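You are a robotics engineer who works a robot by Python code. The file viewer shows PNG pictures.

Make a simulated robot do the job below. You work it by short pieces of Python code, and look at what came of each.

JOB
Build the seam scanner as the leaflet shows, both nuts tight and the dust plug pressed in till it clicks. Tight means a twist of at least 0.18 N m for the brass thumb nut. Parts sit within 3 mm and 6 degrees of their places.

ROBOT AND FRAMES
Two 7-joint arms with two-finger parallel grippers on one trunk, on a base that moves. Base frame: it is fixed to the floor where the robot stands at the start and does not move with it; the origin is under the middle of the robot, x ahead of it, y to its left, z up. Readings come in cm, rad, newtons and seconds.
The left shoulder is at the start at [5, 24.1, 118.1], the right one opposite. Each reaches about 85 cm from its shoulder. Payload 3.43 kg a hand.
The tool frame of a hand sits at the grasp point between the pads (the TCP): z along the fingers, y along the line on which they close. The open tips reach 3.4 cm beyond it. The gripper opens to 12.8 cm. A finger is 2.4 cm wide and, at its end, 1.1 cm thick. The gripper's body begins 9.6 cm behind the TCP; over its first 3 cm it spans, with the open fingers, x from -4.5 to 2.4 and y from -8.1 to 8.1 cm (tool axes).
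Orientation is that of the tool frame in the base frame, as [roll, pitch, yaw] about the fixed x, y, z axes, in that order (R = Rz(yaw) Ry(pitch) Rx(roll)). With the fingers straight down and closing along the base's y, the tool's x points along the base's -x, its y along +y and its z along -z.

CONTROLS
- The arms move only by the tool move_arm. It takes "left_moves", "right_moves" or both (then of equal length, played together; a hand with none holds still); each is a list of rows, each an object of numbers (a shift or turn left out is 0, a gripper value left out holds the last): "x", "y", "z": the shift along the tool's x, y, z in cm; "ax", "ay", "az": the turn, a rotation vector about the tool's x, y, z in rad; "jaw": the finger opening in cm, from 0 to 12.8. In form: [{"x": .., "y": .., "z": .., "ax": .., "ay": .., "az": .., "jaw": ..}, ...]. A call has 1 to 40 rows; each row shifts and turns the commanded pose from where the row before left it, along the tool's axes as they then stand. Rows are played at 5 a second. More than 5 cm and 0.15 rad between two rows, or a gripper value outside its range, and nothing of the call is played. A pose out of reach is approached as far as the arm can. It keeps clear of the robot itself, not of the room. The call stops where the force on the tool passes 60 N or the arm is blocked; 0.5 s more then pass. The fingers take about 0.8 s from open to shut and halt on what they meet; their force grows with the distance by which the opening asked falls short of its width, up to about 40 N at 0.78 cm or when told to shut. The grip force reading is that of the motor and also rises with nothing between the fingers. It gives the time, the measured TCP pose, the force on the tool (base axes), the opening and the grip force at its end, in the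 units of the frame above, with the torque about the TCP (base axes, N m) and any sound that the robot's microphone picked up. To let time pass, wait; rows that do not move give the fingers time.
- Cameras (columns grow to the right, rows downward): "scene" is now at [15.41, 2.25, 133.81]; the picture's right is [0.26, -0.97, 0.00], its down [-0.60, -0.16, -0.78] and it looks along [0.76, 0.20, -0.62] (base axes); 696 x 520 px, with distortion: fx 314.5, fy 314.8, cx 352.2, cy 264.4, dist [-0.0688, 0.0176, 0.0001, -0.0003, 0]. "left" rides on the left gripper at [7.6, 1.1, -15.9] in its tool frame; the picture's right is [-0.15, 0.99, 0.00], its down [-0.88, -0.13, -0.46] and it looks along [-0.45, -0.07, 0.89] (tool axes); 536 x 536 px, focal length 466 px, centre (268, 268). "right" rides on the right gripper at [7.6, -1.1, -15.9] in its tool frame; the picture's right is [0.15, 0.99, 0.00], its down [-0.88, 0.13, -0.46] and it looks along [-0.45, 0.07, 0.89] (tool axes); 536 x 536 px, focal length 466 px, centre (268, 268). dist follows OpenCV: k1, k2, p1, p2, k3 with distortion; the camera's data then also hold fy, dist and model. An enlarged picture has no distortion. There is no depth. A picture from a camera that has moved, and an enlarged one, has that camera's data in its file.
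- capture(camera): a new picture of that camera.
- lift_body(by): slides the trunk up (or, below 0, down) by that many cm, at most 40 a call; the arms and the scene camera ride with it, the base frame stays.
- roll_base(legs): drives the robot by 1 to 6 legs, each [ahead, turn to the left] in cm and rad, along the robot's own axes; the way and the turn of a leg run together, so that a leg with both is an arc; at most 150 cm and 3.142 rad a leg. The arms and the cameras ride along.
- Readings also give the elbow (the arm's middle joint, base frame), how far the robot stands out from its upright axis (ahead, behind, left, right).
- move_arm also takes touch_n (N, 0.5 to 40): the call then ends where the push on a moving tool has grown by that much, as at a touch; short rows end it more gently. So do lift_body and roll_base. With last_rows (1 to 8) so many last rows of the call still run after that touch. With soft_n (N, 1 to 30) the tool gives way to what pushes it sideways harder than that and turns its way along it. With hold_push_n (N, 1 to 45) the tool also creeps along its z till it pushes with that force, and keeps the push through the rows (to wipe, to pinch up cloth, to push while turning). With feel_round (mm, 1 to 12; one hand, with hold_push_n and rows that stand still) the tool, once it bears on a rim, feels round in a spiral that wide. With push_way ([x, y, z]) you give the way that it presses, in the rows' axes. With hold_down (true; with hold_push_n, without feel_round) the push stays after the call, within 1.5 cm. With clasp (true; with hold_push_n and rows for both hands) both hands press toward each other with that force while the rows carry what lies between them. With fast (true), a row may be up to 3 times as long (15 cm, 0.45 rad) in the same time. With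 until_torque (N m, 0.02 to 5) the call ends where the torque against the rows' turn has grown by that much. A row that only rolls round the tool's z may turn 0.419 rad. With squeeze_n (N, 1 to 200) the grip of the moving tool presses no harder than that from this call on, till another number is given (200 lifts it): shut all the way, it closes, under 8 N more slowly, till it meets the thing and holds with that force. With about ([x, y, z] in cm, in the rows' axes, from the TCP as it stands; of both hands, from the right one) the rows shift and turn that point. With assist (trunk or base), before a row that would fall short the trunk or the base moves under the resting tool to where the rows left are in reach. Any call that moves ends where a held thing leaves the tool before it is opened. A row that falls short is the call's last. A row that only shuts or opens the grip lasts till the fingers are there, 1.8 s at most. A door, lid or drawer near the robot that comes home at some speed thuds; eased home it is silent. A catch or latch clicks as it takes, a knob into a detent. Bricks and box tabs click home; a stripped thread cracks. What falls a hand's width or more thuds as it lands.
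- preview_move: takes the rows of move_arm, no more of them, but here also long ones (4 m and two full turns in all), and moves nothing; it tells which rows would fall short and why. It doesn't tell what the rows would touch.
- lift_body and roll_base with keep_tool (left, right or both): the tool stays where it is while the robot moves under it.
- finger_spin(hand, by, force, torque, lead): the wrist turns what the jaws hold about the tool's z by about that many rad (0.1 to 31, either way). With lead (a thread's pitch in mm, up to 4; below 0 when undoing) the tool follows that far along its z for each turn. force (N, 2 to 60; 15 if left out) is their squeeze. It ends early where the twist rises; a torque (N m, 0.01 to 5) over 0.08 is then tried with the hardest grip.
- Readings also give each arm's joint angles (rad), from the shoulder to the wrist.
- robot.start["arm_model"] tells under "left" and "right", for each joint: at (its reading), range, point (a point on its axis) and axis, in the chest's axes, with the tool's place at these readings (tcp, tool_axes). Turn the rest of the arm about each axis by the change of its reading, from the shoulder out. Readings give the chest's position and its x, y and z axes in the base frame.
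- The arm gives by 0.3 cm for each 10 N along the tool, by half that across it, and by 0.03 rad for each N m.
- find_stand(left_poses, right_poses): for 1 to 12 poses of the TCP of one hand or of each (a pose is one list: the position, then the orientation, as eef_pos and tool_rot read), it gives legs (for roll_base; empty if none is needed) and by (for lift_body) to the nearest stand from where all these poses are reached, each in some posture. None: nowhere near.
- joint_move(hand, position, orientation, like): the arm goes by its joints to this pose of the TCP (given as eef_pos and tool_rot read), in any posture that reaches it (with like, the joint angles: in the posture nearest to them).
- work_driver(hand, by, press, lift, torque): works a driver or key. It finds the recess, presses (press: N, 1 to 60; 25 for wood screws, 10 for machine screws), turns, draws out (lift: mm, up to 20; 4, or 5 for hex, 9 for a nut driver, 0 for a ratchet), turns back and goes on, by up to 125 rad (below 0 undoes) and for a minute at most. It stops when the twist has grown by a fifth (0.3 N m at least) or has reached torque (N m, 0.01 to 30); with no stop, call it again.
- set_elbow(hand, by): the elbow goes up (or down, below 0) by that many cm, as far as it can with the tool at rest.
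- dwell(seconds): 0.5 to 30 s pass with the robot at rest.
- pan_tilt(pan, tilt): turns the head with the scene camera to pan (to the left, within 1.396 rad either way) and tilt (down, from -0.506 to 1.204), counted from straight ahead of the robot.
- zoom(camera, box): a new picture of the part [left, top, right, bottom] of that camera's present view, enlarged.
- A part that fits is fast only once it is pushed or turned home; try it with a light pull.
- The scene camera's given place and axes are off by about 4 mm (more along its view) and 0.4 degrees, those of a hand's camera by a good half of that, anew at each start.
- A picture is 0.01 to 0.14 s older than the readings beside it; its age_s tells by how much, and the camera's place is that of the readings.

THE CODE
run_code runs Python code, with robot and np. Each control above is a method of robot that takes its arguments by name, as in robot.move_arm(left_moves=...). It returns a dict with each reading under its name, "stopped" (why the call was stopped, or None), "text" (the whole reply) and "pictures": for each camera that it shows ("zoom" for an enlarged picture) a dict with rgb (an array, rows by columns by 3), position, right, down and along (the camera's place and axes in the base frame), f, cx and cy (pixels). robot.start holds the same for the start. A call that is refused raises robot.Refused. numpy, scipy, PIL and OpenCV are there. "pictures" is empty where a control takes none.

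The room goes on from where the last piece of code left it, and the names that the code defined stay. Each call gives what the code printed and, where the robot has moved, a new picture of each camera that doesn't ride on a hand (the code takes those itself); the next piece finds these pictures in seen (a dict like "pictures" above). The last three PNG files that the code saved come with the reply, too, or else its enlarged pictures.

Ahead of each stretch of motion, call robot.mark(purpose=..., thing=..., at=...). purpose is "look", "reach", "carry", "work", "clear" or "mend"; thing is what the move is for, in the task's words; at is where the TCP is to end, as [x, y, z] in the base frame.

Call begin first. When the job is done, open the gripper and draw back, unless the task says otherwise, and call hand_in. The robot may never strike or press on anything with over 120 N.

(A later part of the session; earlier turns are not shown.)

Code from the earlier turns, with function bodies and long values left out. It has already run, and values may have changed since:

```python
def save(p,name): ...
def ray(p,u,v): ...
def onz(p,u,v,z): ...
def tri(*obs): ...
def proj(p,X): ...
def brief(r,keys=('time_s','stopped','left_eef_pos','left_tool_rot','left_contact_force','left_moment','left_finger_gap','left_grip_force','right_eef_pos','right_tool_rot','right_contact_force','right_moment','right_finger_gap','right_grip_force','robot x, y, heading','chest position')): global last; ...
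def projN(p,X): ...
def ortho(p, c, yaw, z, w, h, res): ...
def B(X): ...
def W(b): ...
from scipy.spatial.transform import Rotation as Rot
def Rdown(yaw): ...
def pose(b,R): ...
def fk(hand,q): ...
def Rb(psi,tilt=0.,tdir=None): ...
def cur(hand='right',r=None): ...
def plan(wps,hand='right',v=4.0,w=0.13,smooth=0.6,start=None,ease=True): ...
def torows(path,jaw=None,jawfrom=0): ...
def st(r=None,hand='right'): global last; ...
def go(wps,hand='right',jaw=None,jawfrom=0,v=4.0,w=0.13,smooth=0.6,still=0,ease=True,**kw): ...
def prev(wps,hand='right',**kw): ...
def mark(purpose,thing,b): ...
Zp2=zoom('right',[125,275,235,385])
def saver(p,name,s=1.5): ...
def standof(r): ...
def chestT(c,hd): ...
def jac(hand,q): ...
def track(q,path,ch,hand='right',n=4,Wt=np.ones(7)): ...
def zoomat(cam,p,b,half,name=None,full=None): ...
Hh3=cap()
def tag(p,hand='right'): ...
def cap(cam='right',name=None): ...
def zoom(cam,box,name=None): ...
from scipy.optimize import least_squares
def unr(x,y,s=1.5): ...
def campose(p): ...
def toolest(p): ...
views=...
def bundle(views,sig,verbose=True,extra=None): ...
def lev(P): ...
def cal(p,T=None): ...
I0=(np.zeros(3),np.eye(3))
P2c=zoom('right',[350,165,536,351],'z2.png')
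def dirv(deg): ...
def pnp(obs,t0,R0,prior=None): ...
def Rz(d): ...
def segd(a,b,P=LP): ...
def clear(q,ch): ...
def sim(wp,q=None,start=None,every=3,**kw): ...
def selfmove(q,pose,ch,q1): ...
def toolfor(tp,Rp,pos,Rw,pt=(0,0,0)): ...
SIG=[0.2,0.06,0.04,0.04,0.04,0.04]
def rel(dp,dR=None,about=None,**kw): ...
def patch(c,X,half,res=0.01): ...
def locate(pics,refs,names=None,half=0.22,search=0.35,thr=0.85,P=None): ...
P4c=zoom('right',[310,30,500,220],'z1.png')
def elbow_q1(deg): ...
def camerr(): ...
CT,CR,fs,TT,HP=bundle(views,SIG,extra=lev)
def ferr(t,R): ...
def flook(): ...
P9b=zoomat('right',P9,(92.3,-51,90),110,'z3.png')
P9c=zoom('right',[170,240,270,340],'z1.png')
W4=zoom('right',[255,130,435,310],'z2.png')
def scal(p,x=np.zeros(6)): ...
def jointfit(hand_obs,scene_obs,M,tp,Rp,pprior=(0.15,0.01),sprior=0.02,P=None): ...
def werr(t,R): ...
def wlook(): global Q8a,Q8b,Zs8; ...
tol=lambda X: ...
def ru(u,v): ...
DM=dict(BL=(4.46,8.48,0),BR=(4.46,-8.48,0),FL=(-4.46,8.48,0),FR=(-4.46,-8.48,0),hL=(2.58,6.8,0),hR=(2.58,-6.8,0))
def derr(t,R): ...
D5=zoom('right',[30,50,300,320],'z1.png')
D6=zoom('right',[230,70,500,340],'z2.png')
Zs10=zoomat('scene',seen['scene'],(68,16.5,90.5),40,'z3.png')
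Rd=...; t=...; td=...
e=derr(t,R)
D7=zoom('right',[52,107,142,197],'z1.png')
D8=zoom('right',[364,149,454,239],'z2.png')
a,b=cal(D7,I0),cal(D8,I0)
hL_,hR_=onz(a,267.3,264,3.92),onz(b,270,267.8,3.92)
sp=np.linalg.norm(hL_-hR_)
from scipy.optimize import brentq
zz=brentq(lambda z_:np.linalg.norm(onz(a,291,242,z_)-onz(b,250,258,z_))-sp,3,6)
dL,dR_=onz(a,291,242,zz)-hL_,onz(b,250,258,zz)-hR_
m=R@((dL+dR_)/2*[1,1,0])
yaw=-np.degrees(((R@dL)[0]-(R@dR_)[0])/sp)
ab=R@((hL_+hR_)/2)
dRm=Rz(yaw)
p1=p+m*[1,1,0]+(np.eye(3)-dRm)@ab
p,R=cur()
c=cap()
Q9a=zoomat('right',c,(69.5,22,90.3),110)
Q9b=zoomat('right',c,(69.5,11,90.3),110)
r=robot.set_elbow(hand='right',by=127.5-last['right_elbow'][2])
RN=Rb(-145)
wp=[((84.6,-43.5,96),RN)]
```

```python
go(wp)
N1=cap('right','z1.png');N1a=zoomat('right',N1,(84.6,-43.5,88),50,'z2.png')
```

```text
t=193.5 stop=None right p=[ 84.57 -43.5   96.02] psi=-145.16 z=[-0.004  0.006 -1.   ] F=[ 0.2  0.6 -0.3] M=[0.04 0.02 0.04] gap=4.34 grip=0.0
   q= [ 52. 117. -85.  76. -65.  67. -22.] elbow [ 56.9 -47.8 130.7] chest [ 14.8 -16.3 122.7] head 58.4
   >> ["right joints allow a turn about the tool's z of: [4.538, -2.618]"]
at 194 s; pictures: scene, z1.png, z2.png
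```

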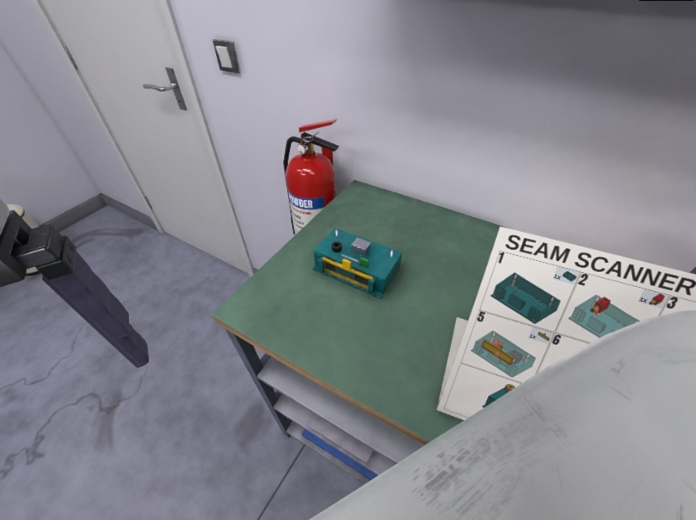

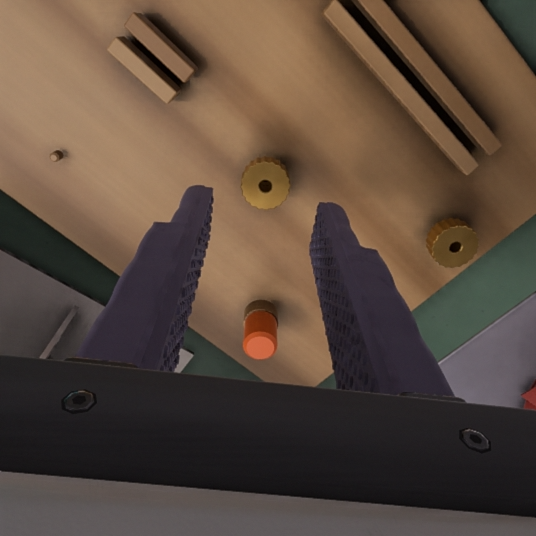

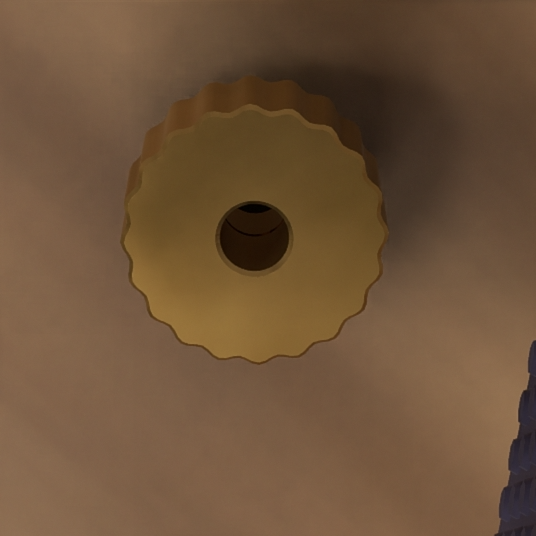

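```python
N1b=zoom('right',[210,280,310,380],'z1.png');N1c=zoom('right',[402,193,502,293])
a=cal(N1a)
n1,e_=tri((a,254.5,238),(cal(P9c),256.5,253),(cal(P4c),118.5,132),(cal(P2c),123,474));print(n1,e_)
n2,e_=tri((cal(N1),455.5,247.5),(cal(P9b),318.5,395),(cal(W4),369,501));print(n2,e_)
pg,e_=tri((cal(N1),260,347),(cal(P4c),435,466));print(pg,e_)
ND=np.linalg.norm(onz(a,121,243,n1[2])-onz(a,389,234,n1[2]));print('dia',ND)
o=cal(Zp2);Xo=onz(o,*unr(181,315),88.6)
for h in (1.2,1.3,1.8,1.9,2.0):
    u=(o['position']-Xo)*[1,1,0];u/=np.linalg.norm(u)
    print(h,np.array(ru(*proj(o,Xo-[0,0,h]+u*ND/2))).round(),np.array(ru(*proj(o,Xo-[0,0,h]+u*0.75))).round())
print('hub dia',np.linalg.norm(onz(o,*unr(133,400),86.8)-onz(o,*unr(210,400),86.8)))
t,R=toolest(N1a);p,_=cur();off=p-t
G=onz(a,254.5,238,n1[2])+[0,0,-1.3+3.4]+off
go([(G,RN)],v=1.5,jaw=4.0)
N2=zoom('right',[220,175,320,275],'z2.png')
```

```text
[ 84.641 -43.49   88.435] [0.147, 0.12, 0.022, 0.046]
[ 89.253 -53.573  88.397] [0.141, 0.108, 0.045]
[ 77.441 -49.872  89.128] [0.017, 0.017]
dia 2.5912398053317554
1.2 [170. 397.] [171. 386.]
1.3 [169. 402.] [171. 390.]
1.8 [166. 425.] [167. 413.]
1.9 [165. 429.] [167. 418.]
2.0 [164. 434.] [166. 422.]
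hub dia 1.5913934307270499
t=195.1 stop=None right p=[ 84.6  -43.59  90.63] psi=-145.05 z=[-0.001 -0.002 -1.   ] F=[ 0.5 -0.1 -0.2] M=[ 0.03 -0.    0.01] gap=3.96 grip=0.1
   q= [ 53. 113. -93.  74. -64.  59. -23.] elbow [ 58.7 -47.1 128.5] chest [ 14.8 -16.3 122.7] head 58.4
   >> ["right joints allow a turn about the tool's z of: [4.538, -2.618]"]
at 195 s; pictures: scene, z1.png, z2.png
```

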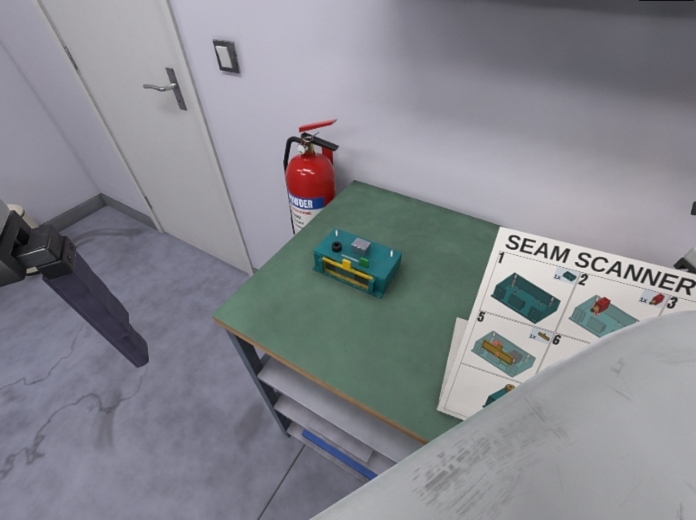

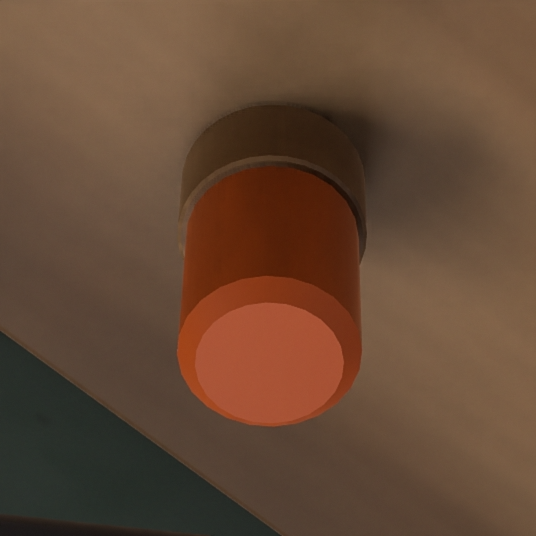

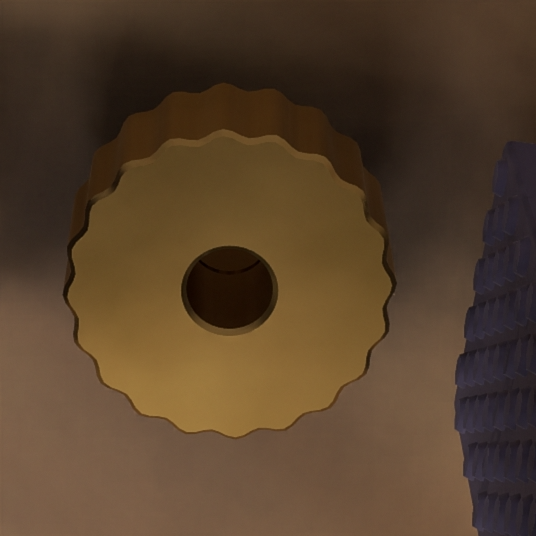

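```python
def nutpose(p,cen,l,r_,D=2.6):
    a=cal(p,I0);zz=brentq(lambda z_:np.linalg.norm(onz(a,*l,z_)-onz(a,*r_,z_))-D,-3,12);return onz(a,*cen,zz)
tn=nutpose(N2,(229.5,290.5),(63,294),(397,283));print(tn)
print(np.mean([onz(cal(Hh3,I0),*unr(*uv),3.4) for uv in ((181,481),(202,410),(640,541),(637,465))],0))
assert np.abs(tn[:2]).max()<0.3
r=robot.move_arm(right_moves=[{'x':float(tn[0]),'y':float(tn[1]),'z':float(np.clip(tn[2]-2.05,-0.15,0.15))},{'jaw':0.0},{}],squeeze_n=20);st(r)
assert 2.2<r['right_finger_gap']<2.7
p,R=cur()
mark('carry','first brass thumb nut',(70.8,23.5,95.7))
wp=[(p+[0,0,7],R),((84,-22,102),Rb(-145))]
sim(wp);go(wp)
N3=zoom('right',[220,175,320,275],'z2.png')
r=robot.set_elbow(hand='right',by=119.8-last['right_elbow'][2]);st(r)
S=HP['sL']+[0,0,2.05+2.0+1.0]
wp=[((79,0,102),RN),(S+[0.2,-0.5,2.5],RN),(S,RN)]
sim(wp+[(S-[0,0,2.5],None)]);r=prev(wp+[(S-[0,0,2.5],None)])
```

```text
[0.02  0.028 2.171]
[-0.081  0.015  3.4  ]
t=196.6 stop=None right p=[ 84.6  -43.38  90.5 ] psi=-144.65 z=[-0.002 -0.003 -1.   ] F=[0.4 1.5 0.7] M=[0.02 0.   0.04] gap=2.43 grip=17.8
   q= [ 53. 113. -93.  74. -64.  59. -23.] elbow [ 58.7 -47.1 128.5] chest [ 14.8 -16.3 122.7] head 58.4
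   >> ['left_mean force: [-0.1, -0.05, -0.32]', 'right_mean force: [0.4, 0.03, -0.1]', "right joints allow a turn about the tool's z of: [4.538, -2.618]"]
rows 10 clear [11.2  9.7  6.2 10.1] wall 94.1 elbow z 127.6 131.4 err 0.0 qend [ 43. 103. -48.  89. -81.  86.  13.]
t=199.0 stop=None right p=[ 84.08 -22.07 102.02] psi=-145.22 z=[-0.    -0.005 -1.   ] F=[ 0.4 -0.4 -0.4] M=[-0.04 -0.01 -0.01] gap=2.43 grip=17.3
   q= [ 45. 102. -49.  89. -82.  87.  14.] elbow [ 62.9 -42.9 126.7] chest [ 14.8 -16.3 122.7] head 58.4
   >> ["right joints allow a turn about the tool's z of: [2.793, -3.142]"]
t=201.8 stop=None right p=[ 84.08 -22.13 102.02] psi=-145.16 z=[ 0.001 -0.004 -1.   ] F=[-0.9  0.2 -0.6] M=[0.04 0.02 0.03] gap=2.43 grip=17.6
   q= [ 82.  98. -78.  89. -89.  94.  14.] elbow [ 62.8 -43.1 123.2] chest [ 14.7 -16.2 122.5] head 58.4
rows 16 clear [ 2.4  0.9  3.1 11.1] wall 93.6 elbow z 118.8 123.3 err 0.0 qend [ 82.  23. -81.  42. -99.  89.  42.]
every row is in reach
at 202 s; pictures: scene, z2.png
```

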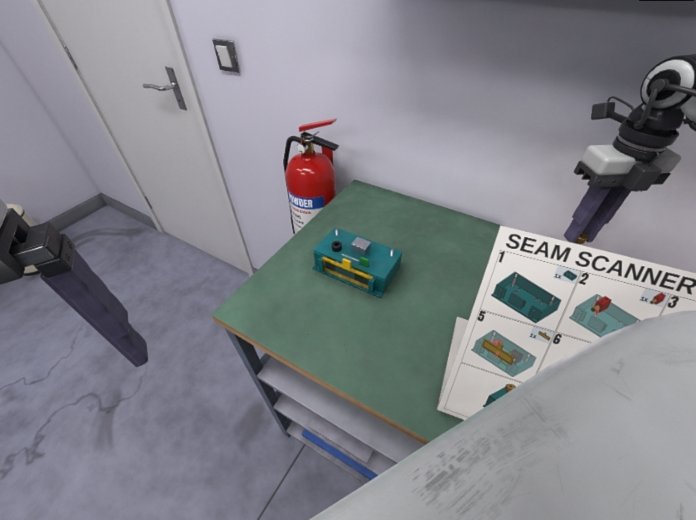

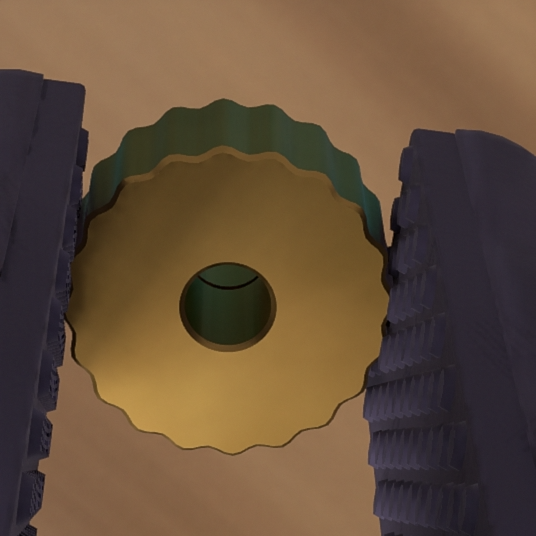

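```python
tn=onz(cal(N3,I0),228,307,2.05);print(tn)
wp=[((79,0,103),RN),(S+[0,0,3],RN)]
sim(wp);go(wp)
r=robot.set_elbow(hand='right',by=127.5-last['right_elbow'][2]);st(r)
c=cap();Q10a=zoomat('right',c,(69.5,22.5,91),100);Q10b=zoomat('right',c,(69.5,13,90.3),115)
saver(Q10a,'z1.png');saver(Q10b,'z2.png')
```

```text
[-0.069  0.029  2.05 ]
rows 14 clear [ 4.3  2.9  5.1 11.2] wall 93.6 elbow z 121.1 123.3 err 0.0 qend [ 87.  24. -80.  43. -98.  94.  42.]
t=205.0 stop=None right p=[70.76 23.59 99.64] psi=-145.16 z=[ 0.006  0.004 -1.   ] F=[-0.4 -0.2 -0.1] M=[-0.01  0.    0.01] gap=2.43 grip=17.8
   q= [  87.   23.  -79.   43. -100.   94.   43.] elbow [ 62.2  -5.  121.5] chest [ 14.8 -16.2 122.8] head 58.4
   >> ["right joints allow a turn about the tool's z of: [2.269, -3.665]"]
t=206.5 stop=None right p=[70.79 23.58 99.66] psi=-145.28 z=[ 0.005  0.005 -1.   ] F=[-0.2 -0.2 -0.5] M=[ 0.03 -0.   -0.01] gap=2.43 grip=17.7
   q= [ 102.   21. -121.   43.  -63.   80.   40.] elbow [ 61.4  -5.  127.2] chest [ 14.8 -16.1 122.4] head 58.4
at 207 s; pictures: scene, z1.png, z2.png
```

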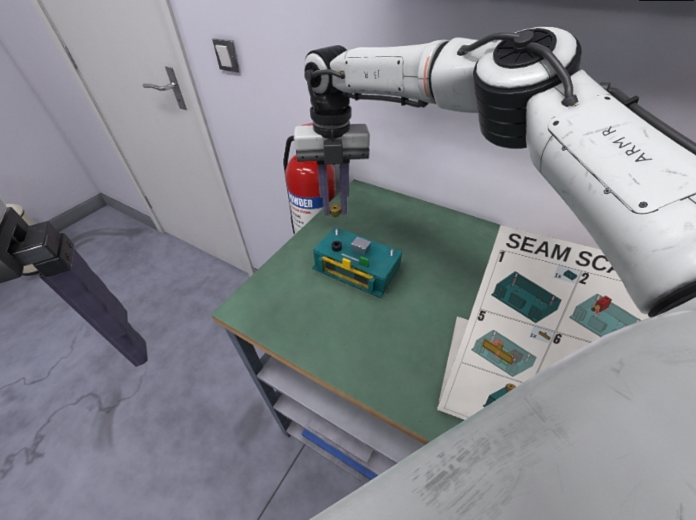

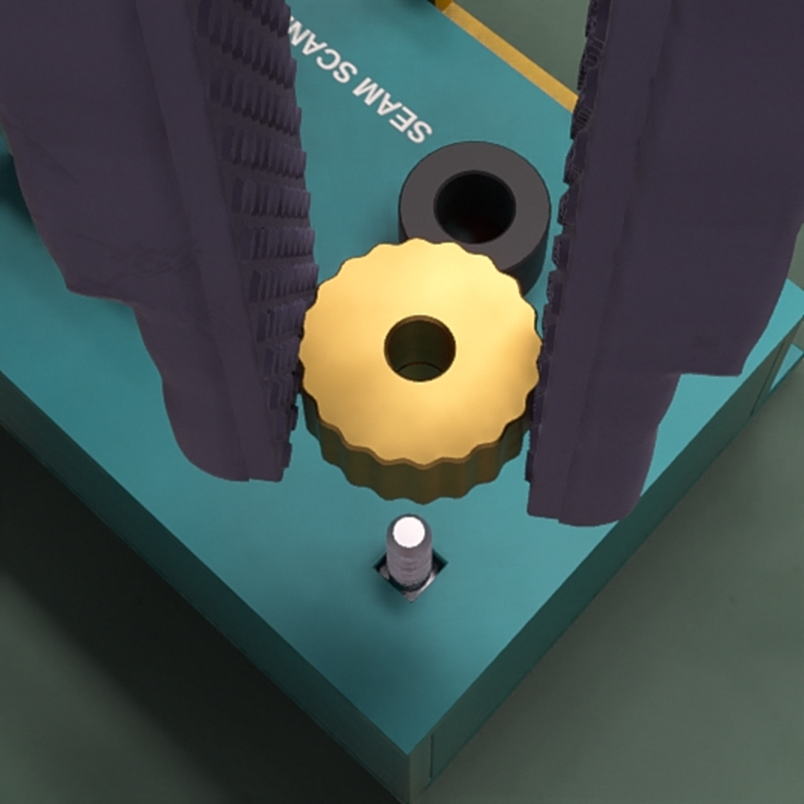

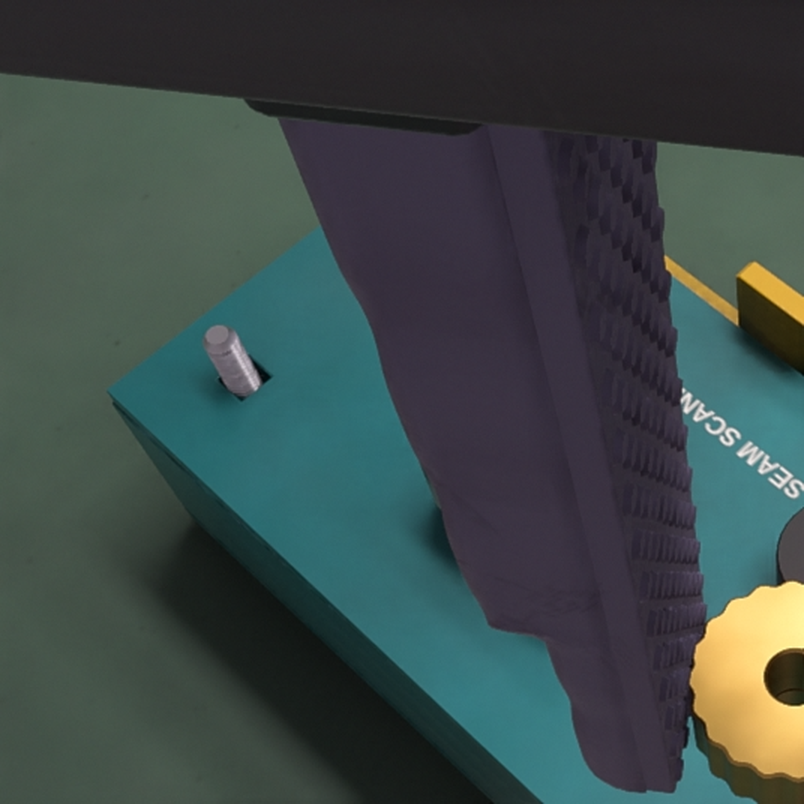

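```python
views.append([(Q9a,dict(sL=(602,529),lBL=(728,759),oBL=(599,601),oBR=(533,592))),(Q9b,dict(sR=(261,496),lBR=(117,667)))]);SIG.append(0.04)
views.append([(Q10a,dict(sL=(408,531),lBL=(411,755),oBL=(412,604),oBR=(374,567))),(Q10b,dict(sR=(218,336),lBR=(106,393)))]);SIG.append(0.04)
CT,CR,fs,TT,HP=bundle(views,SIG,extra=lev)
print({k:HP[k] for k in ('sL','sR','lBL','lBR','oBL','oBR')})
tn=onz(cal(Q10a,I0),*unr(419.5,347.5),2.05);print(tn,nutpose(Q10a,unr(419.5,347.5),unr(297,356),unr(541,347)))
REF4=[cal(Q10a,TT[-1]),cal(Q10b,TT[-1])]
t,R=TT[-1];e=t+R@(tn+[0,0,2.0])-HP['sL'];print(e,R[:,2])
zl2=HP['lBL'][2]
XN={k:HP[k] for k in ('lBL','lBR','sR','oBL')}
for n,(i,uv,z_) in dict(t1=(0,(415,128),zl2),t2=(0,(375,90),zl2),t3=(0,(335,55),zl2)).items(): XN[n]=onz(REF4[i],*unr(*uv),z_)
def level(R):
    ax=np.cross(R[:,2],[0,0,-1.]);return Rot.from_rotvec(ax).as_matrix()
assert np.abs(e[:2]).max()<0.4
rel([-e[0],-e[1],-e[2]+0.4],level(R),about=R@(tn+[0,0,2.0]),v=1.2)
def nlook(stud='sL'):
    global Q11a,Q11b
    c=cap();Q11a=zoomat('right',c,(70,23,91),110);Q11b=zoomat('right',c,(70.5,12,90.3),110)
    t,R=locate([Q11a,Q11b],REF4,P=XN,half=0.25,thr=0.8);e=t+R@(tn+[0,0,2.0])-HP[stud];print(e,R[:,2]);saver(c,'z1.png')
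    zoomat('scene',seen['scene'],HP[stud]+[0,0,1],20,'z3.png');return e
e=nlook()
```

```text
cam [-0.217  0.172  0.099] [-0.507 -0.158  0.372] sd [0.043 0.042 0.108] [0.073 0.076 0.136] cost 101.48595131526362
0 [ 0.013 -0.177  0.077] [-3.829 -2.064 -4.692]
1 [0.02  0.044 0.019] [ 0.643 -0.252  0.502]
2 [-0.048  0.047  0.024] [ 0.73   0.436 -1.489]
3 [-0.029 -0.023 -0.023] [-0.021  0.044 -0.396]
4 [ 0.061 -0.     0.023] [ 0.011 -0.001  0.589]
5 [ 0.007 -0.052 -0.011] [-0.565 -0.231 -1.4  ]
6 [ 0.01  -0.034 -0.029] [-0.151 -0.095  0.653]
7 [0.107 0.046 0.011] [ 0.108 -0.43   0.869]
8 [-0.082  0.016 -0.07 ] [0.306 0.158 1.146]
9 [-0.036 -0.011  0.063] [-0.385  0.093 -0.129]
rms 0.7337423783103283 [(5, 'gRb', array([ 1.9, -1.3]))]
{'sL': array([70.85 , 23.509, 91.671]), 'sR': array([70.998,  9.877, 91.686]), 'lBL': array([72.779, 25.3  , 90.187]), 'lBR': array([72.84 ,  8.206, 90.201]), 'oBL': array([71.262, 23.94 , 90.227]), 'oBR': array([71.251, 23.2  , 90.213])}
[-0.115  0.023  2.05 ] [-0.346  0.054  2.601]
[-0.135  0.038  4.07 ] [ 0.005  0.005 -1.   ]
t=208.2 stop=None right p=[71.08 23.64 96.08] psi=-145.22 z=[-0.004 -0.002 -1.   ] F=[-0.1  1.4  0.1] M=[ 0.01 -0.04 -0.01] gap=2.43 grip=18.0
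   q= [  97.   20. -120.   40.  -64.   78.   39.] elbow [ 60.9  -4.2 125. ] chest [ 14.8 -16.1 122.4] head 58.4
   >> ["right joints allow a turn about the tool's z of: [2.443, -3.665]"]
[('lBL', 0.89, [0.11, -0.02]), ('lBR', 0.92, [0.09, -0.01]), ('sR', 0.95, [0.1, 0.02]), ('t1', 0.99, [0.11, -0.01])] rej []
   corr [-0.095  0.019  0.023] [0.017 0.13  0.207] rms 0.34
[0.04  0.067 0.381] [-0.004 -0.002 -1.   ]
at 208 s; pictures: scene, z1.png, z3.png
```

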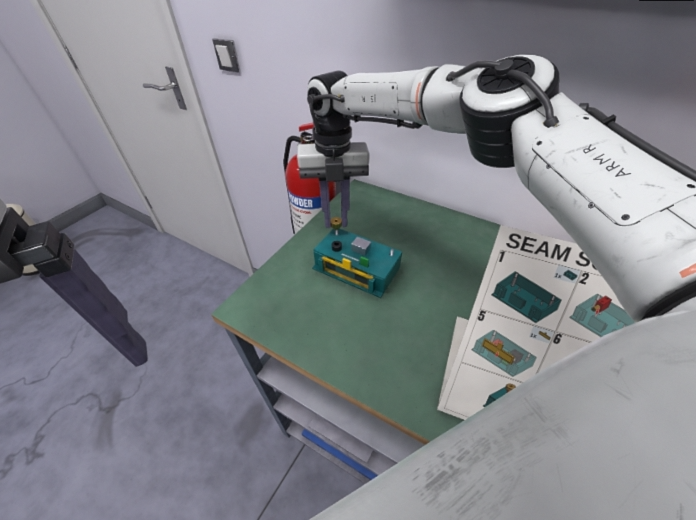

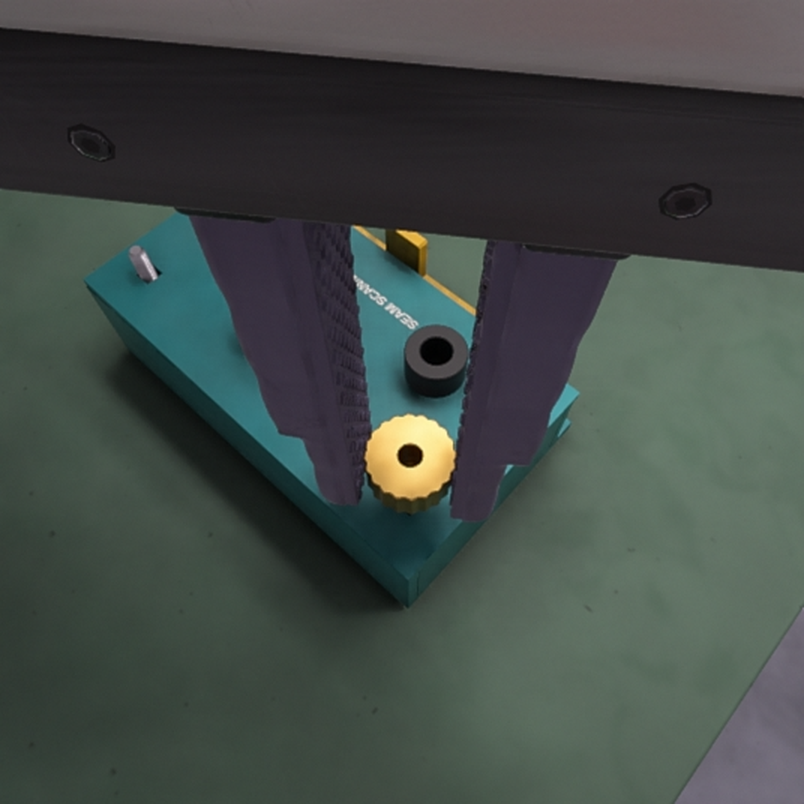

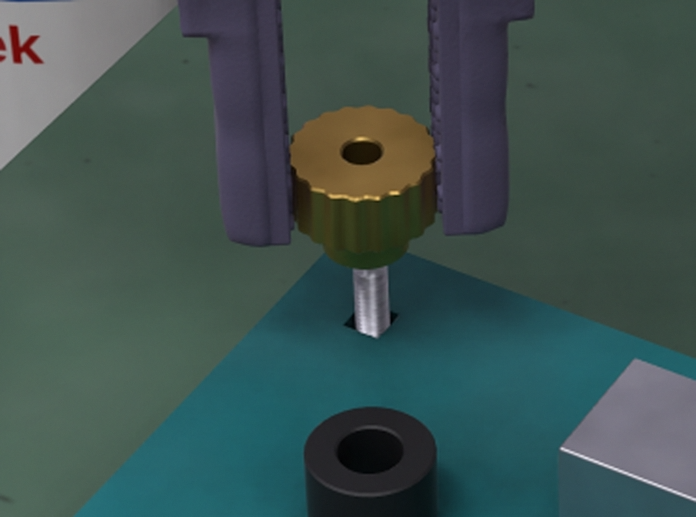

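```python
Zn=zoomat('scene',seen['scene'],HP['sL']+[0,0,1],20)
def slocal(p,obs):
    s=least_squares(lambda x:np.concatenate([proj(scal(p,x),X)-np.array(uv) for X,uv in obs]+[x[:3]/0.4,x[3:]/0.008]),np.zeros(6),x_scale='jac');print('   scene res',s.fun[:-6].round(1));return scal(p,s.x)
sc=slocal(Zn,[(HP['oBR'],(398,316)),(HP['oBL']-[0.75,0,0],(343,324)),(HP['oBR']-[0.75,0,0],(376,338))])
t,R=locate([Q11a,Q11b],REF4,P=XN,half=0.25,thr=0.8)
X,e_=tri((sc,362,151),(cal(Q10a,(t,R)),*unr(419.5,347.5)));print(X-HP['sL'],e_,R.T@(X-t))
sock,e_=tri((sc,370.5,452),(REF4[0],*unr(475,206)));print('socket',sock,e_)
```

```text
scene res [ 0.9 -1.3 -1.7  0.3  0.8  1. ]
[('lBL', 0.89, [0.11, -0.02]), ('lBR', 0.92, [0.09, -0.01]), ('sR', 0.95, [0.1, 0.02]), ('t1', 0.99, [0.11, -0.01])] rej []
   corr [-0.095  0.019  0.023] [0.017 0.13  0.207] rms 0.34
[0.023 0.057 2.312] [0.006, 0.006] [-0.144  0.021  2.119]
socket [66.661 20.921 91.611] [0.007, 0.007]
at 208 s; pictures: 356_zoom.png
```

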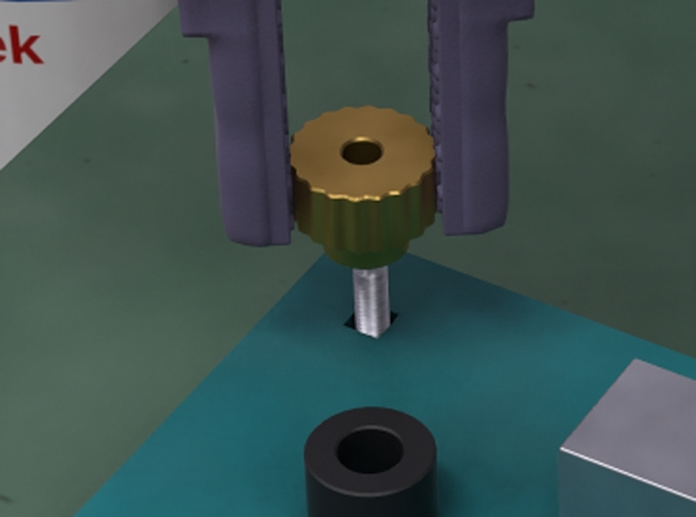

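```python
tn=R.T@(X-t)
p,R=cur()
go([(p+[-0.025,-0.057,-0.1],R),(p+[-0.025,-0.057,-1.5],R)],v=0.2,smooth=0.1,touch_n=4)
print('down',cur()[0]-p)
e=nlook()
```

```text
t=210.3 stop=None right p=[71.05 23.6  94.72] psi=-145.22 z=[-0.004 -0.002 -1.   ] F=[-0.9 -0.6  2.9] M=[-0.02  0.04  0.  ] gap=2.43 grip=17.7
   q= [  96.   19. -120.   39.  -64.   77.   39.] elbow [ 61.1  -3.8 124.2] chest [ 14.7 -16.1 122.4] head 58.4
   >> ["right joints allow a turn about the tool's z of: [2.443, -3.665]"]
down [-0.027 -0.043 -1.36 ]
[('lBL', 0.88, [0.15, -0.06]), ('lBR', 0.92, [0.09, -0.05]), ('sR', 0.94, [0.11, -0.02]), ('t1', 0.99, [0.13, -0.03])] rej []
   corr [-0.12   0.045  0.018] [0.145 0.142 0.866] rms 0.69
[ 0.033 -0.005 -1.042] [-0.004 -0.002 -1.   ]
at 210 s; pictures: scene, z1.png, z3.png
```

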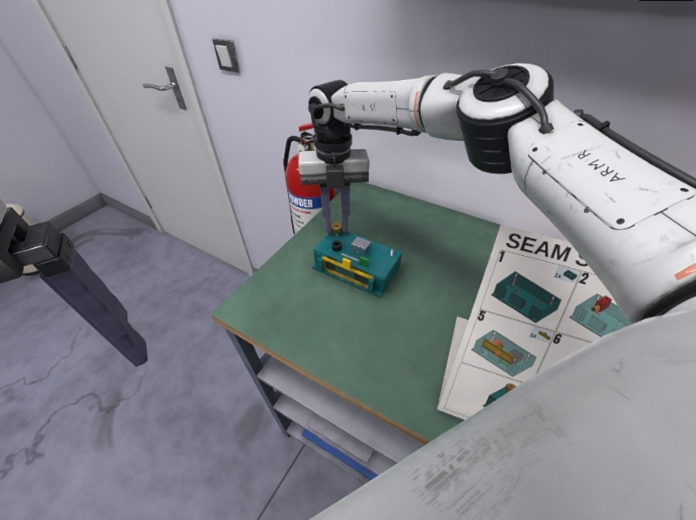

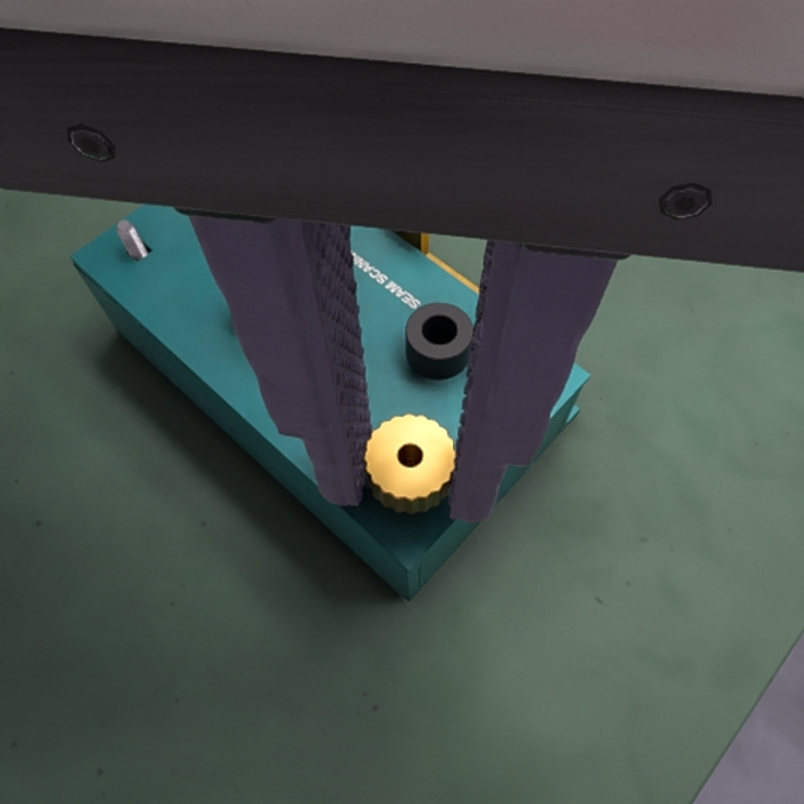

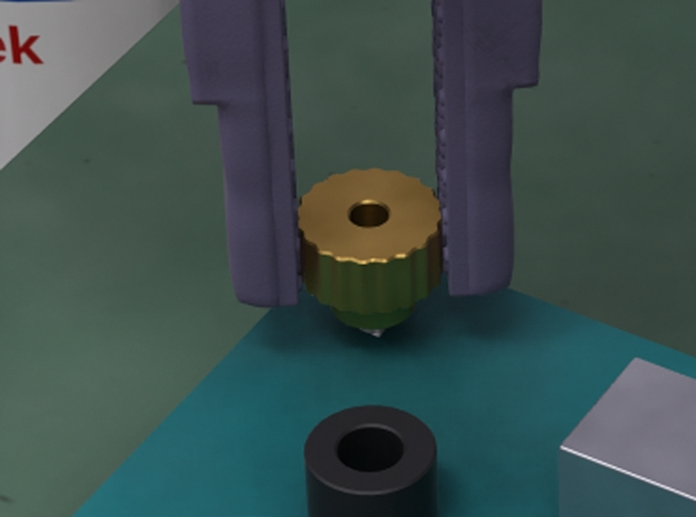

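```python
p,R=cur()
mark('work','first brass thumb nut',p-[0,0,0.4])
r=robot.move_arm(right_moves=[{'az':a_,'z':a_*0.1/6.283} for a_ in (0.15,0.3,0.35,0.35,0.35,0.3,0.15)],about=[-0.1,0.0,0.0],until_torque=0.12);st(r)
N4=zoom('right',[220,175,320,275],'z1.png')
zoomat('scene',seen['scene'],HP['sL']+[0,0,1],20,'z3.png')
```

```text
t=212.1 stop=None right p=[71.17 23.51 94.8 ] psi=102.82 z=[ 0.001 -0.001 -1.   ] F=[ 0.9 -2.1  4. ] M=[-0.06 -0.02  0.01] gap=2.43 grip=17.7
   q= [  98.   19. -127.   40.  -58.   75.  150.] elbow [ 60.7  -4.  125.3] chest [ 14.7 -16.2 122.5] head 58.4
   >> ["right joints allow a turn about the tool's z of: [0.349, -5.585]"]
at 212 s; pictures: scene, z1.png, z3.png
```

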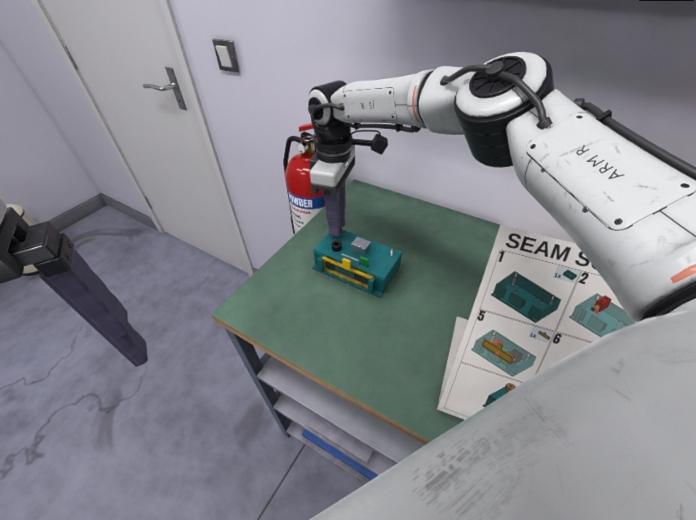

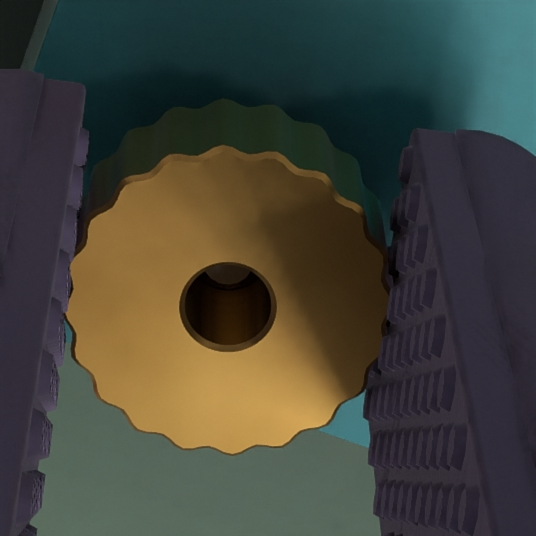

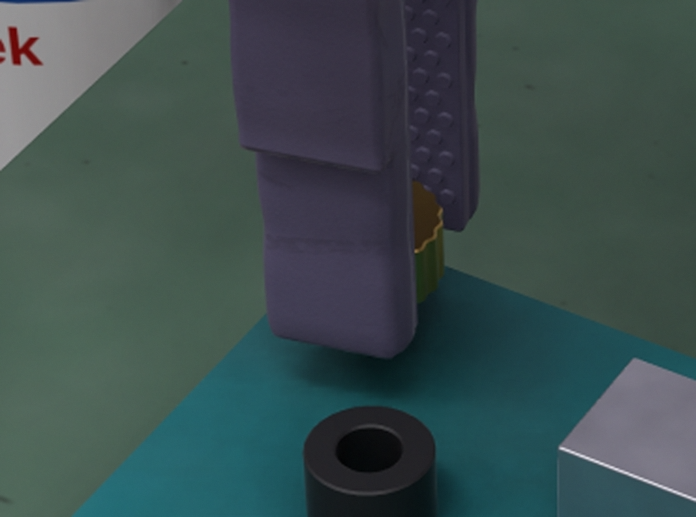

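```python
r=robot.move_arm(right_moves=[{'jaw':3.4}]+[{'x':-0.1,'az':-0.1,'z':-0.05}]+[{'az':-a_} for a_ in (0.3,0.4,0.4,0.4,0.4,0.4,0.4,0.3)]);st(r)
N5=zoom('right',[220,175,320,275],'z1.png')
zoomat('scene',seen['scene'],HP['sL']+[0,0,1],20,'z3.png')
```

```text
t=215.3 stop=None right p=[70.92 23.45 94.6 ] psi=-79.10 z=[-0.006 -0.004 -1.   ] F=[ 0.3 -0.  -0.2] M=[ 0.01  0.01 -0.02] gap=3.45 grip=0.0
   q= [  94.   20. -114.   39.  -70.   79.  -27.] elbow [ 61.4  -4.4 123.1] chest [ 14.7 -16.2 122.4] head 58.4
   >> ["right joints allow a turn about the tool's z of: [3.491, -2.443]"]
at 215 s; pictures: scene, z1.png, z3.png
```

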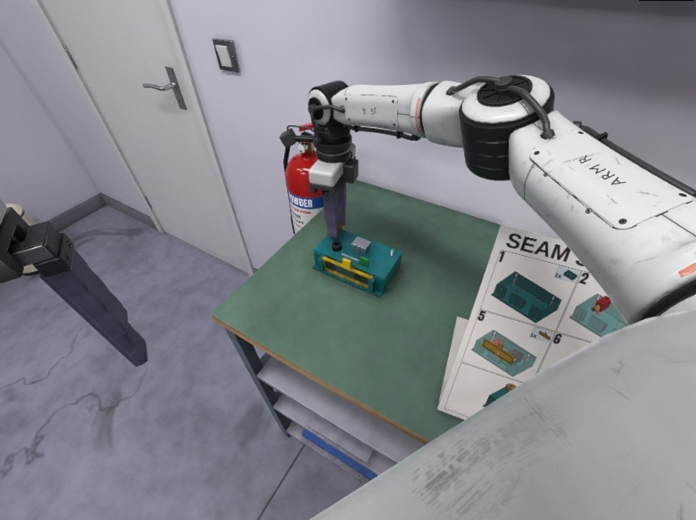

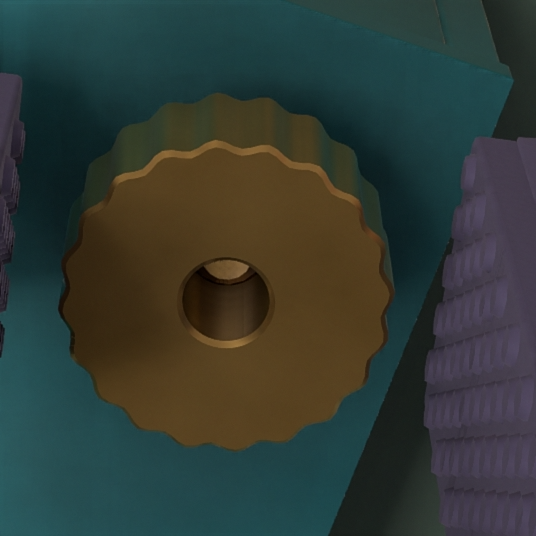

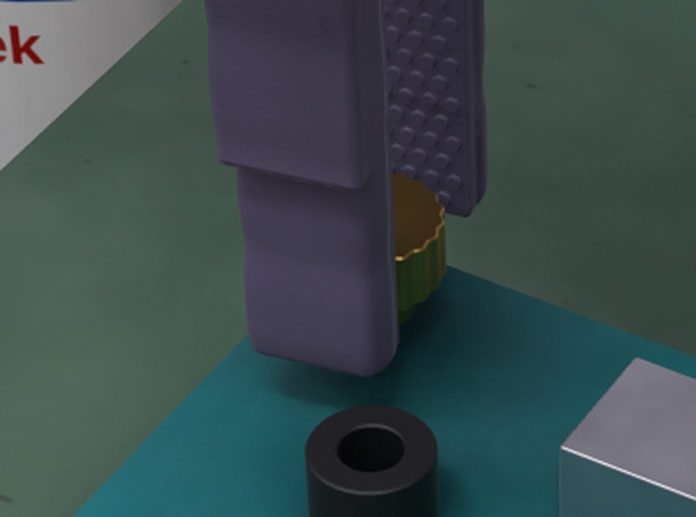

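```python
r=robot.finger_spin(hand='right',by=31,force=15,lead=1.0);st(r)
N6=zoom('right',[220,175,320,275],'z1.png')
zoomat('scene',seen['scene'],(68,18,90),38,'z3.png')
```

```text
t=293.0 stop=None right p=[71.16 23.36 94.28] psi=-100.07 z=[-0.005 -0.007 -1.   ] F=[-0.6 -0.5  0.5] M=[ 0.01  0.03 -0.05] gap=3.89 grip=0.0
   q= [ 85.  22. -90.  39. -91.  86.  -5.] elbow [ 61.9  -4.8 120.2] chest [ 14.8 -16.2 122.4] head 58.4
   >> ['left_mean force: [-0.43, 0.56, 0.01]', 'right_mean force: [0.11, -0.28, -1.0]', 'fingers rolled: 24.435', 'strokes: 12']
at 293 s; pictures: scene, z1.png, z3.png
```

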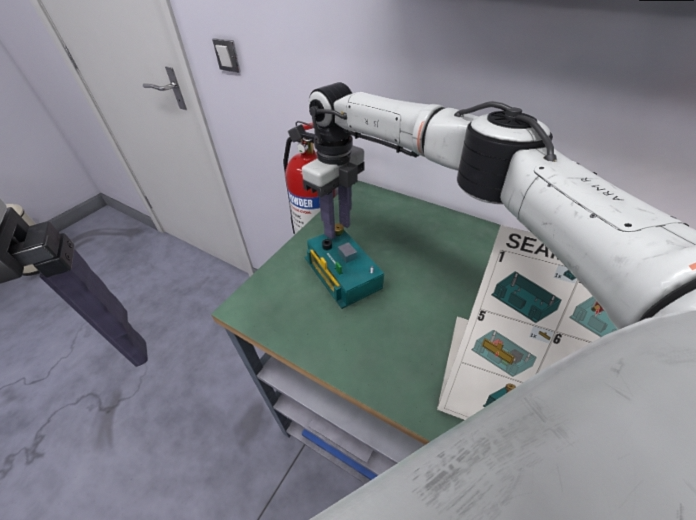

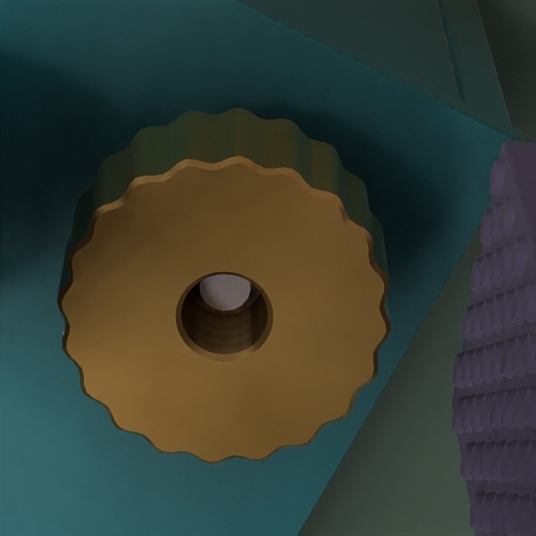

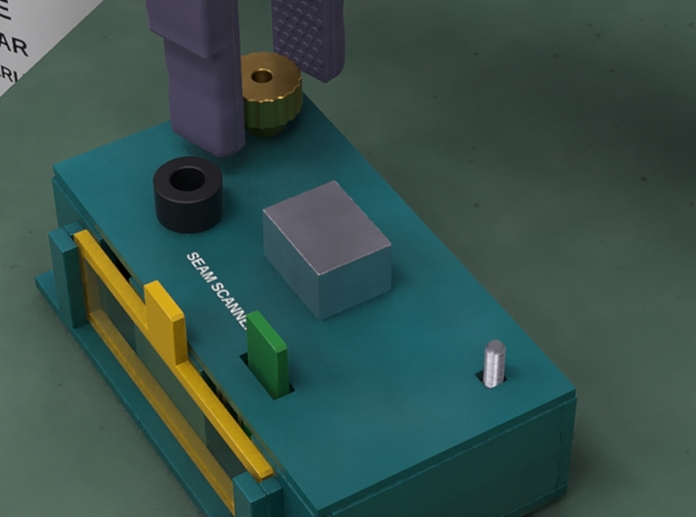

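```python
print(last['text'][-330:])
Zs13=zoomat('scene',seen['scene'],(65,18,89),42,'z3.png')
Q12=cap();saver(Q12,'z1.png')
st(hand='left')
```

```text
w: [59.43, 17.94, 120.16]
trunk travel left (down, up): [-39.6, 0.5]
robot x, y, heading: [19.97, -9.86, 1.39]
stands out: [72.7, 28.0, 48.6, 39.3]
chest position: [19.64, -9.79, 122.41]
chest axes: [[0.1853, 0.9827, 0.0], [-0.9827, 0.1853, 0.0], [0.0, 0.0, 1.0]]
head pan, tilt: [-0.501, 0.799]
fingers rolled: 24.435
strokes: 12
t=293.0 stop=None left p=[ 21.41  20.6  114.64] psi=58.07 z=[ 0.001  0.001 -1.   ] F=[ 0.8  0.1 -0.4] M=[-0.01 -0.04 -0.01] gap=12.79 grip=0.0
   q= [ 111.   40.  -82.  117.  114. -101.   81.] elbow [ -6.1  30.1 131.6] chest [ 14.8 -16.2 122.4] head 58.4
   >> ['left_mean force: [-0.43, 0.56, 0.01]', 'right_mean force: [0.11, -0.28, -1.0]', 'fingers rolled: 24.435', 'strokes: 12']
at 293 s; pictures: z3.png, z1.png
```

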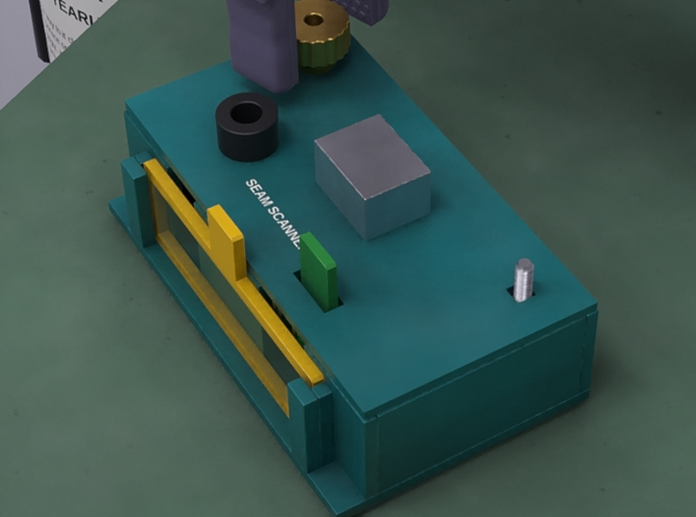

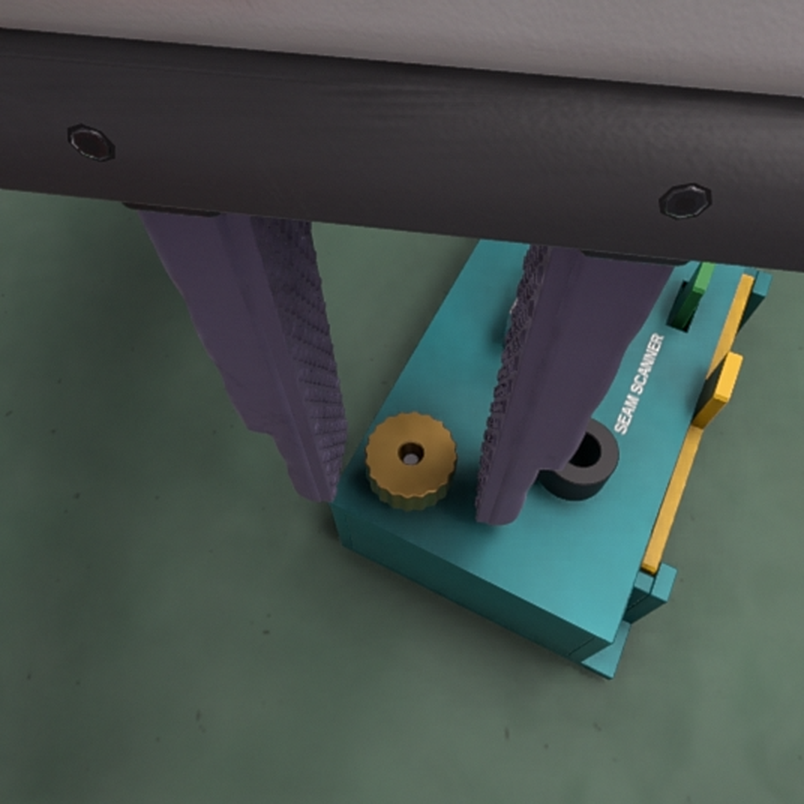

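```python
def hpose(obs):
    s0=HP['sL']*[1,1,0]
    f=lambda x,X:s0+[x[0],x[1],0]+Rz(x[2])@(np.array(X)-s0)
    s=least_squares(lambda x:np.concatenate([proj(c,f(x,X))-np.array(uv) for c,X,uv in obs]),[0,0,-15.]);print('   res',s.fun.round(1));return s.x
c=cal(Q12)
x1=hpose([(c,HP['sL']*[1,1,0]+[0,0,92.2],unr(410.5,453)),(c,HP['gLf'],unr(676,570)),(c,HP['gRf'],unr(766,296)),(c,HP['cFL']+[0,0,0.32],unr(612,642))]);print(x1)
c=scal(Zs13)
x2=hpose([(c,HP[k],uv) for k,uv in dict(sR=(525,262),cFR=(364,421),cFL=(125,110),cBR=(598,311),gRf=(288,383)).items()]);print(x2)
ang=(x1[2]+x2[2])/2
piv=HP['sL']*[1,1,0]+[x1[0],x1[1],0]
post=np.array([62.8,10.35,88.7])-HP['sL']*[1,1,0]
def lpush(a,back=0.,up=0.):
    R=Rb(a+0.9,65)
    cpt=piv+Rz(a)@(post-[back,0,-up])
    return cpt-R@np.array([-1.2,0,3.4]),R
print(lpush(ang),lpush(0))
wpL=[lpush(ang,9,7),lpush(ang,1.0,0)]
r=prev(wpL+[lpush(ang/2),lpush(0)],hand='left')
ch=chestT(B(last['chest position']),58.4)
pa=plan(wpL+[lpush(ang/2),lpush(0)],hand='left')
for (p_,R_),(q,e,w_,err) in list(zip(pa,track(last['left_joint angles'],pa,ch,hand='left')))[::2]: print(p_.round(),np.degrees(q).round(),e.round(),w_.round(),round(err,2),(p_+R_@[10.8,1,-16]).round(1))
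```

```text
res [ 1.4  0.1 -0.   0.3 -0.2 -0.9 -1.2  0.4]
[  0.338  -0.255 -29.905]
   res [-0.7  1.2  0.3 -0.4  1.2  2.7 -0.5 -0.7 -0.2 -1.9]
[  1.164  -0.053 -29.782]
(array([54.517, 17.583, 89.049]), array([[-0.37 ,  0.484,  0.793],
       [ 0.205,  0.875, -0.439],
       [-0.906, -0.   , -0.423]])) (array([59.55 , 10.039, 89.049]), array([[-0.423, -0.016,  0.906],
       [-0.007,  1.   ,  0.014],
       [-0.906,  0.   , -0.423]]))
every row is in reach
[ 21.  21. 115.] [ 111.   39.  -82.  117.  114. -101.   81.] [ -6.  30. 132.] [ 21.  21. 138.] 0.0 [ 14.8  12.  130.6]
[ 23.  21. 113.] [108.  40. -81. 119. 110. -96.  76.] [ -6.  30. 131.] [ 21.  20. 137.] 0.0 [ 14.5  12.4 128.5]
[ 27.  21. 111.] [103.  41. -81. 123. 100. -86.  66.] [ -7.  31. 128.] [ 21.  20. 134.] 0.0 [ 14.2  14.  123.8]
[ 30.  21. 108.] [ 96.  43. -82. 125.  90. -75.  55.] [ -8.  31. 125.] [ 20.  21. 130.] 0.0 [ 14.7  16.4 118.5]
[ 34.  21. 106.] [ 89.  44. -83. 124.  82. -63.  42.] [ -8.  31. 122.] [ 21.  22. 125.] 0.0 [ 16.1  19.3 112.9]
[ 37.  22. 103.] [ 81.  44. -85. 119.  79. -49.  25.] [ -8.  31. 119.] [ 21.  25. 120.] 0.0 [ 18.6  22.7 107.2]
[ 41.  22. 100.] [ 74.  41. -85. 110.  86. -37.  -0.] [ -7.  31. 116.] [ 23.  27. 115.] 0.0 [ 22.2  26.4 101.6]
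[45. 22. 98.] [ 64.  35. -79.  97. 104. -35. -37.] [ -4.  30. 111.] [ 26.  30. 109.] 0.0 [27.  30.  96.1]
[49. 21. 94.] [ 56.  24. -73.  82. 112. -39. -61.] [  0.  27. 107.] [ 30.  31. 104.] 0.0 [32.5 31.  91. ]
[53. 18. 90.] [ 53.  14. -75.  71. 111. -35. -65.] [  5.  25. 104.] [ 35.  28. 100.] 0.0 [37.2 27.7 86.6]
[57. 14. 89.] [ 54.  11. -86.  81.  57. -17.  -2.] [  7.  24. 104.] [36. 19. 99.] 0.0 [38.3 19.1 86. ]
[59. 11. 89.] [ 34.  -0. -68.  83.  18. -33.  15.] [ 8. 15. 97.] [38. 11. 99.] 0.0 [40.  12.1 86. ]
at 293 s; pictures: scene
```

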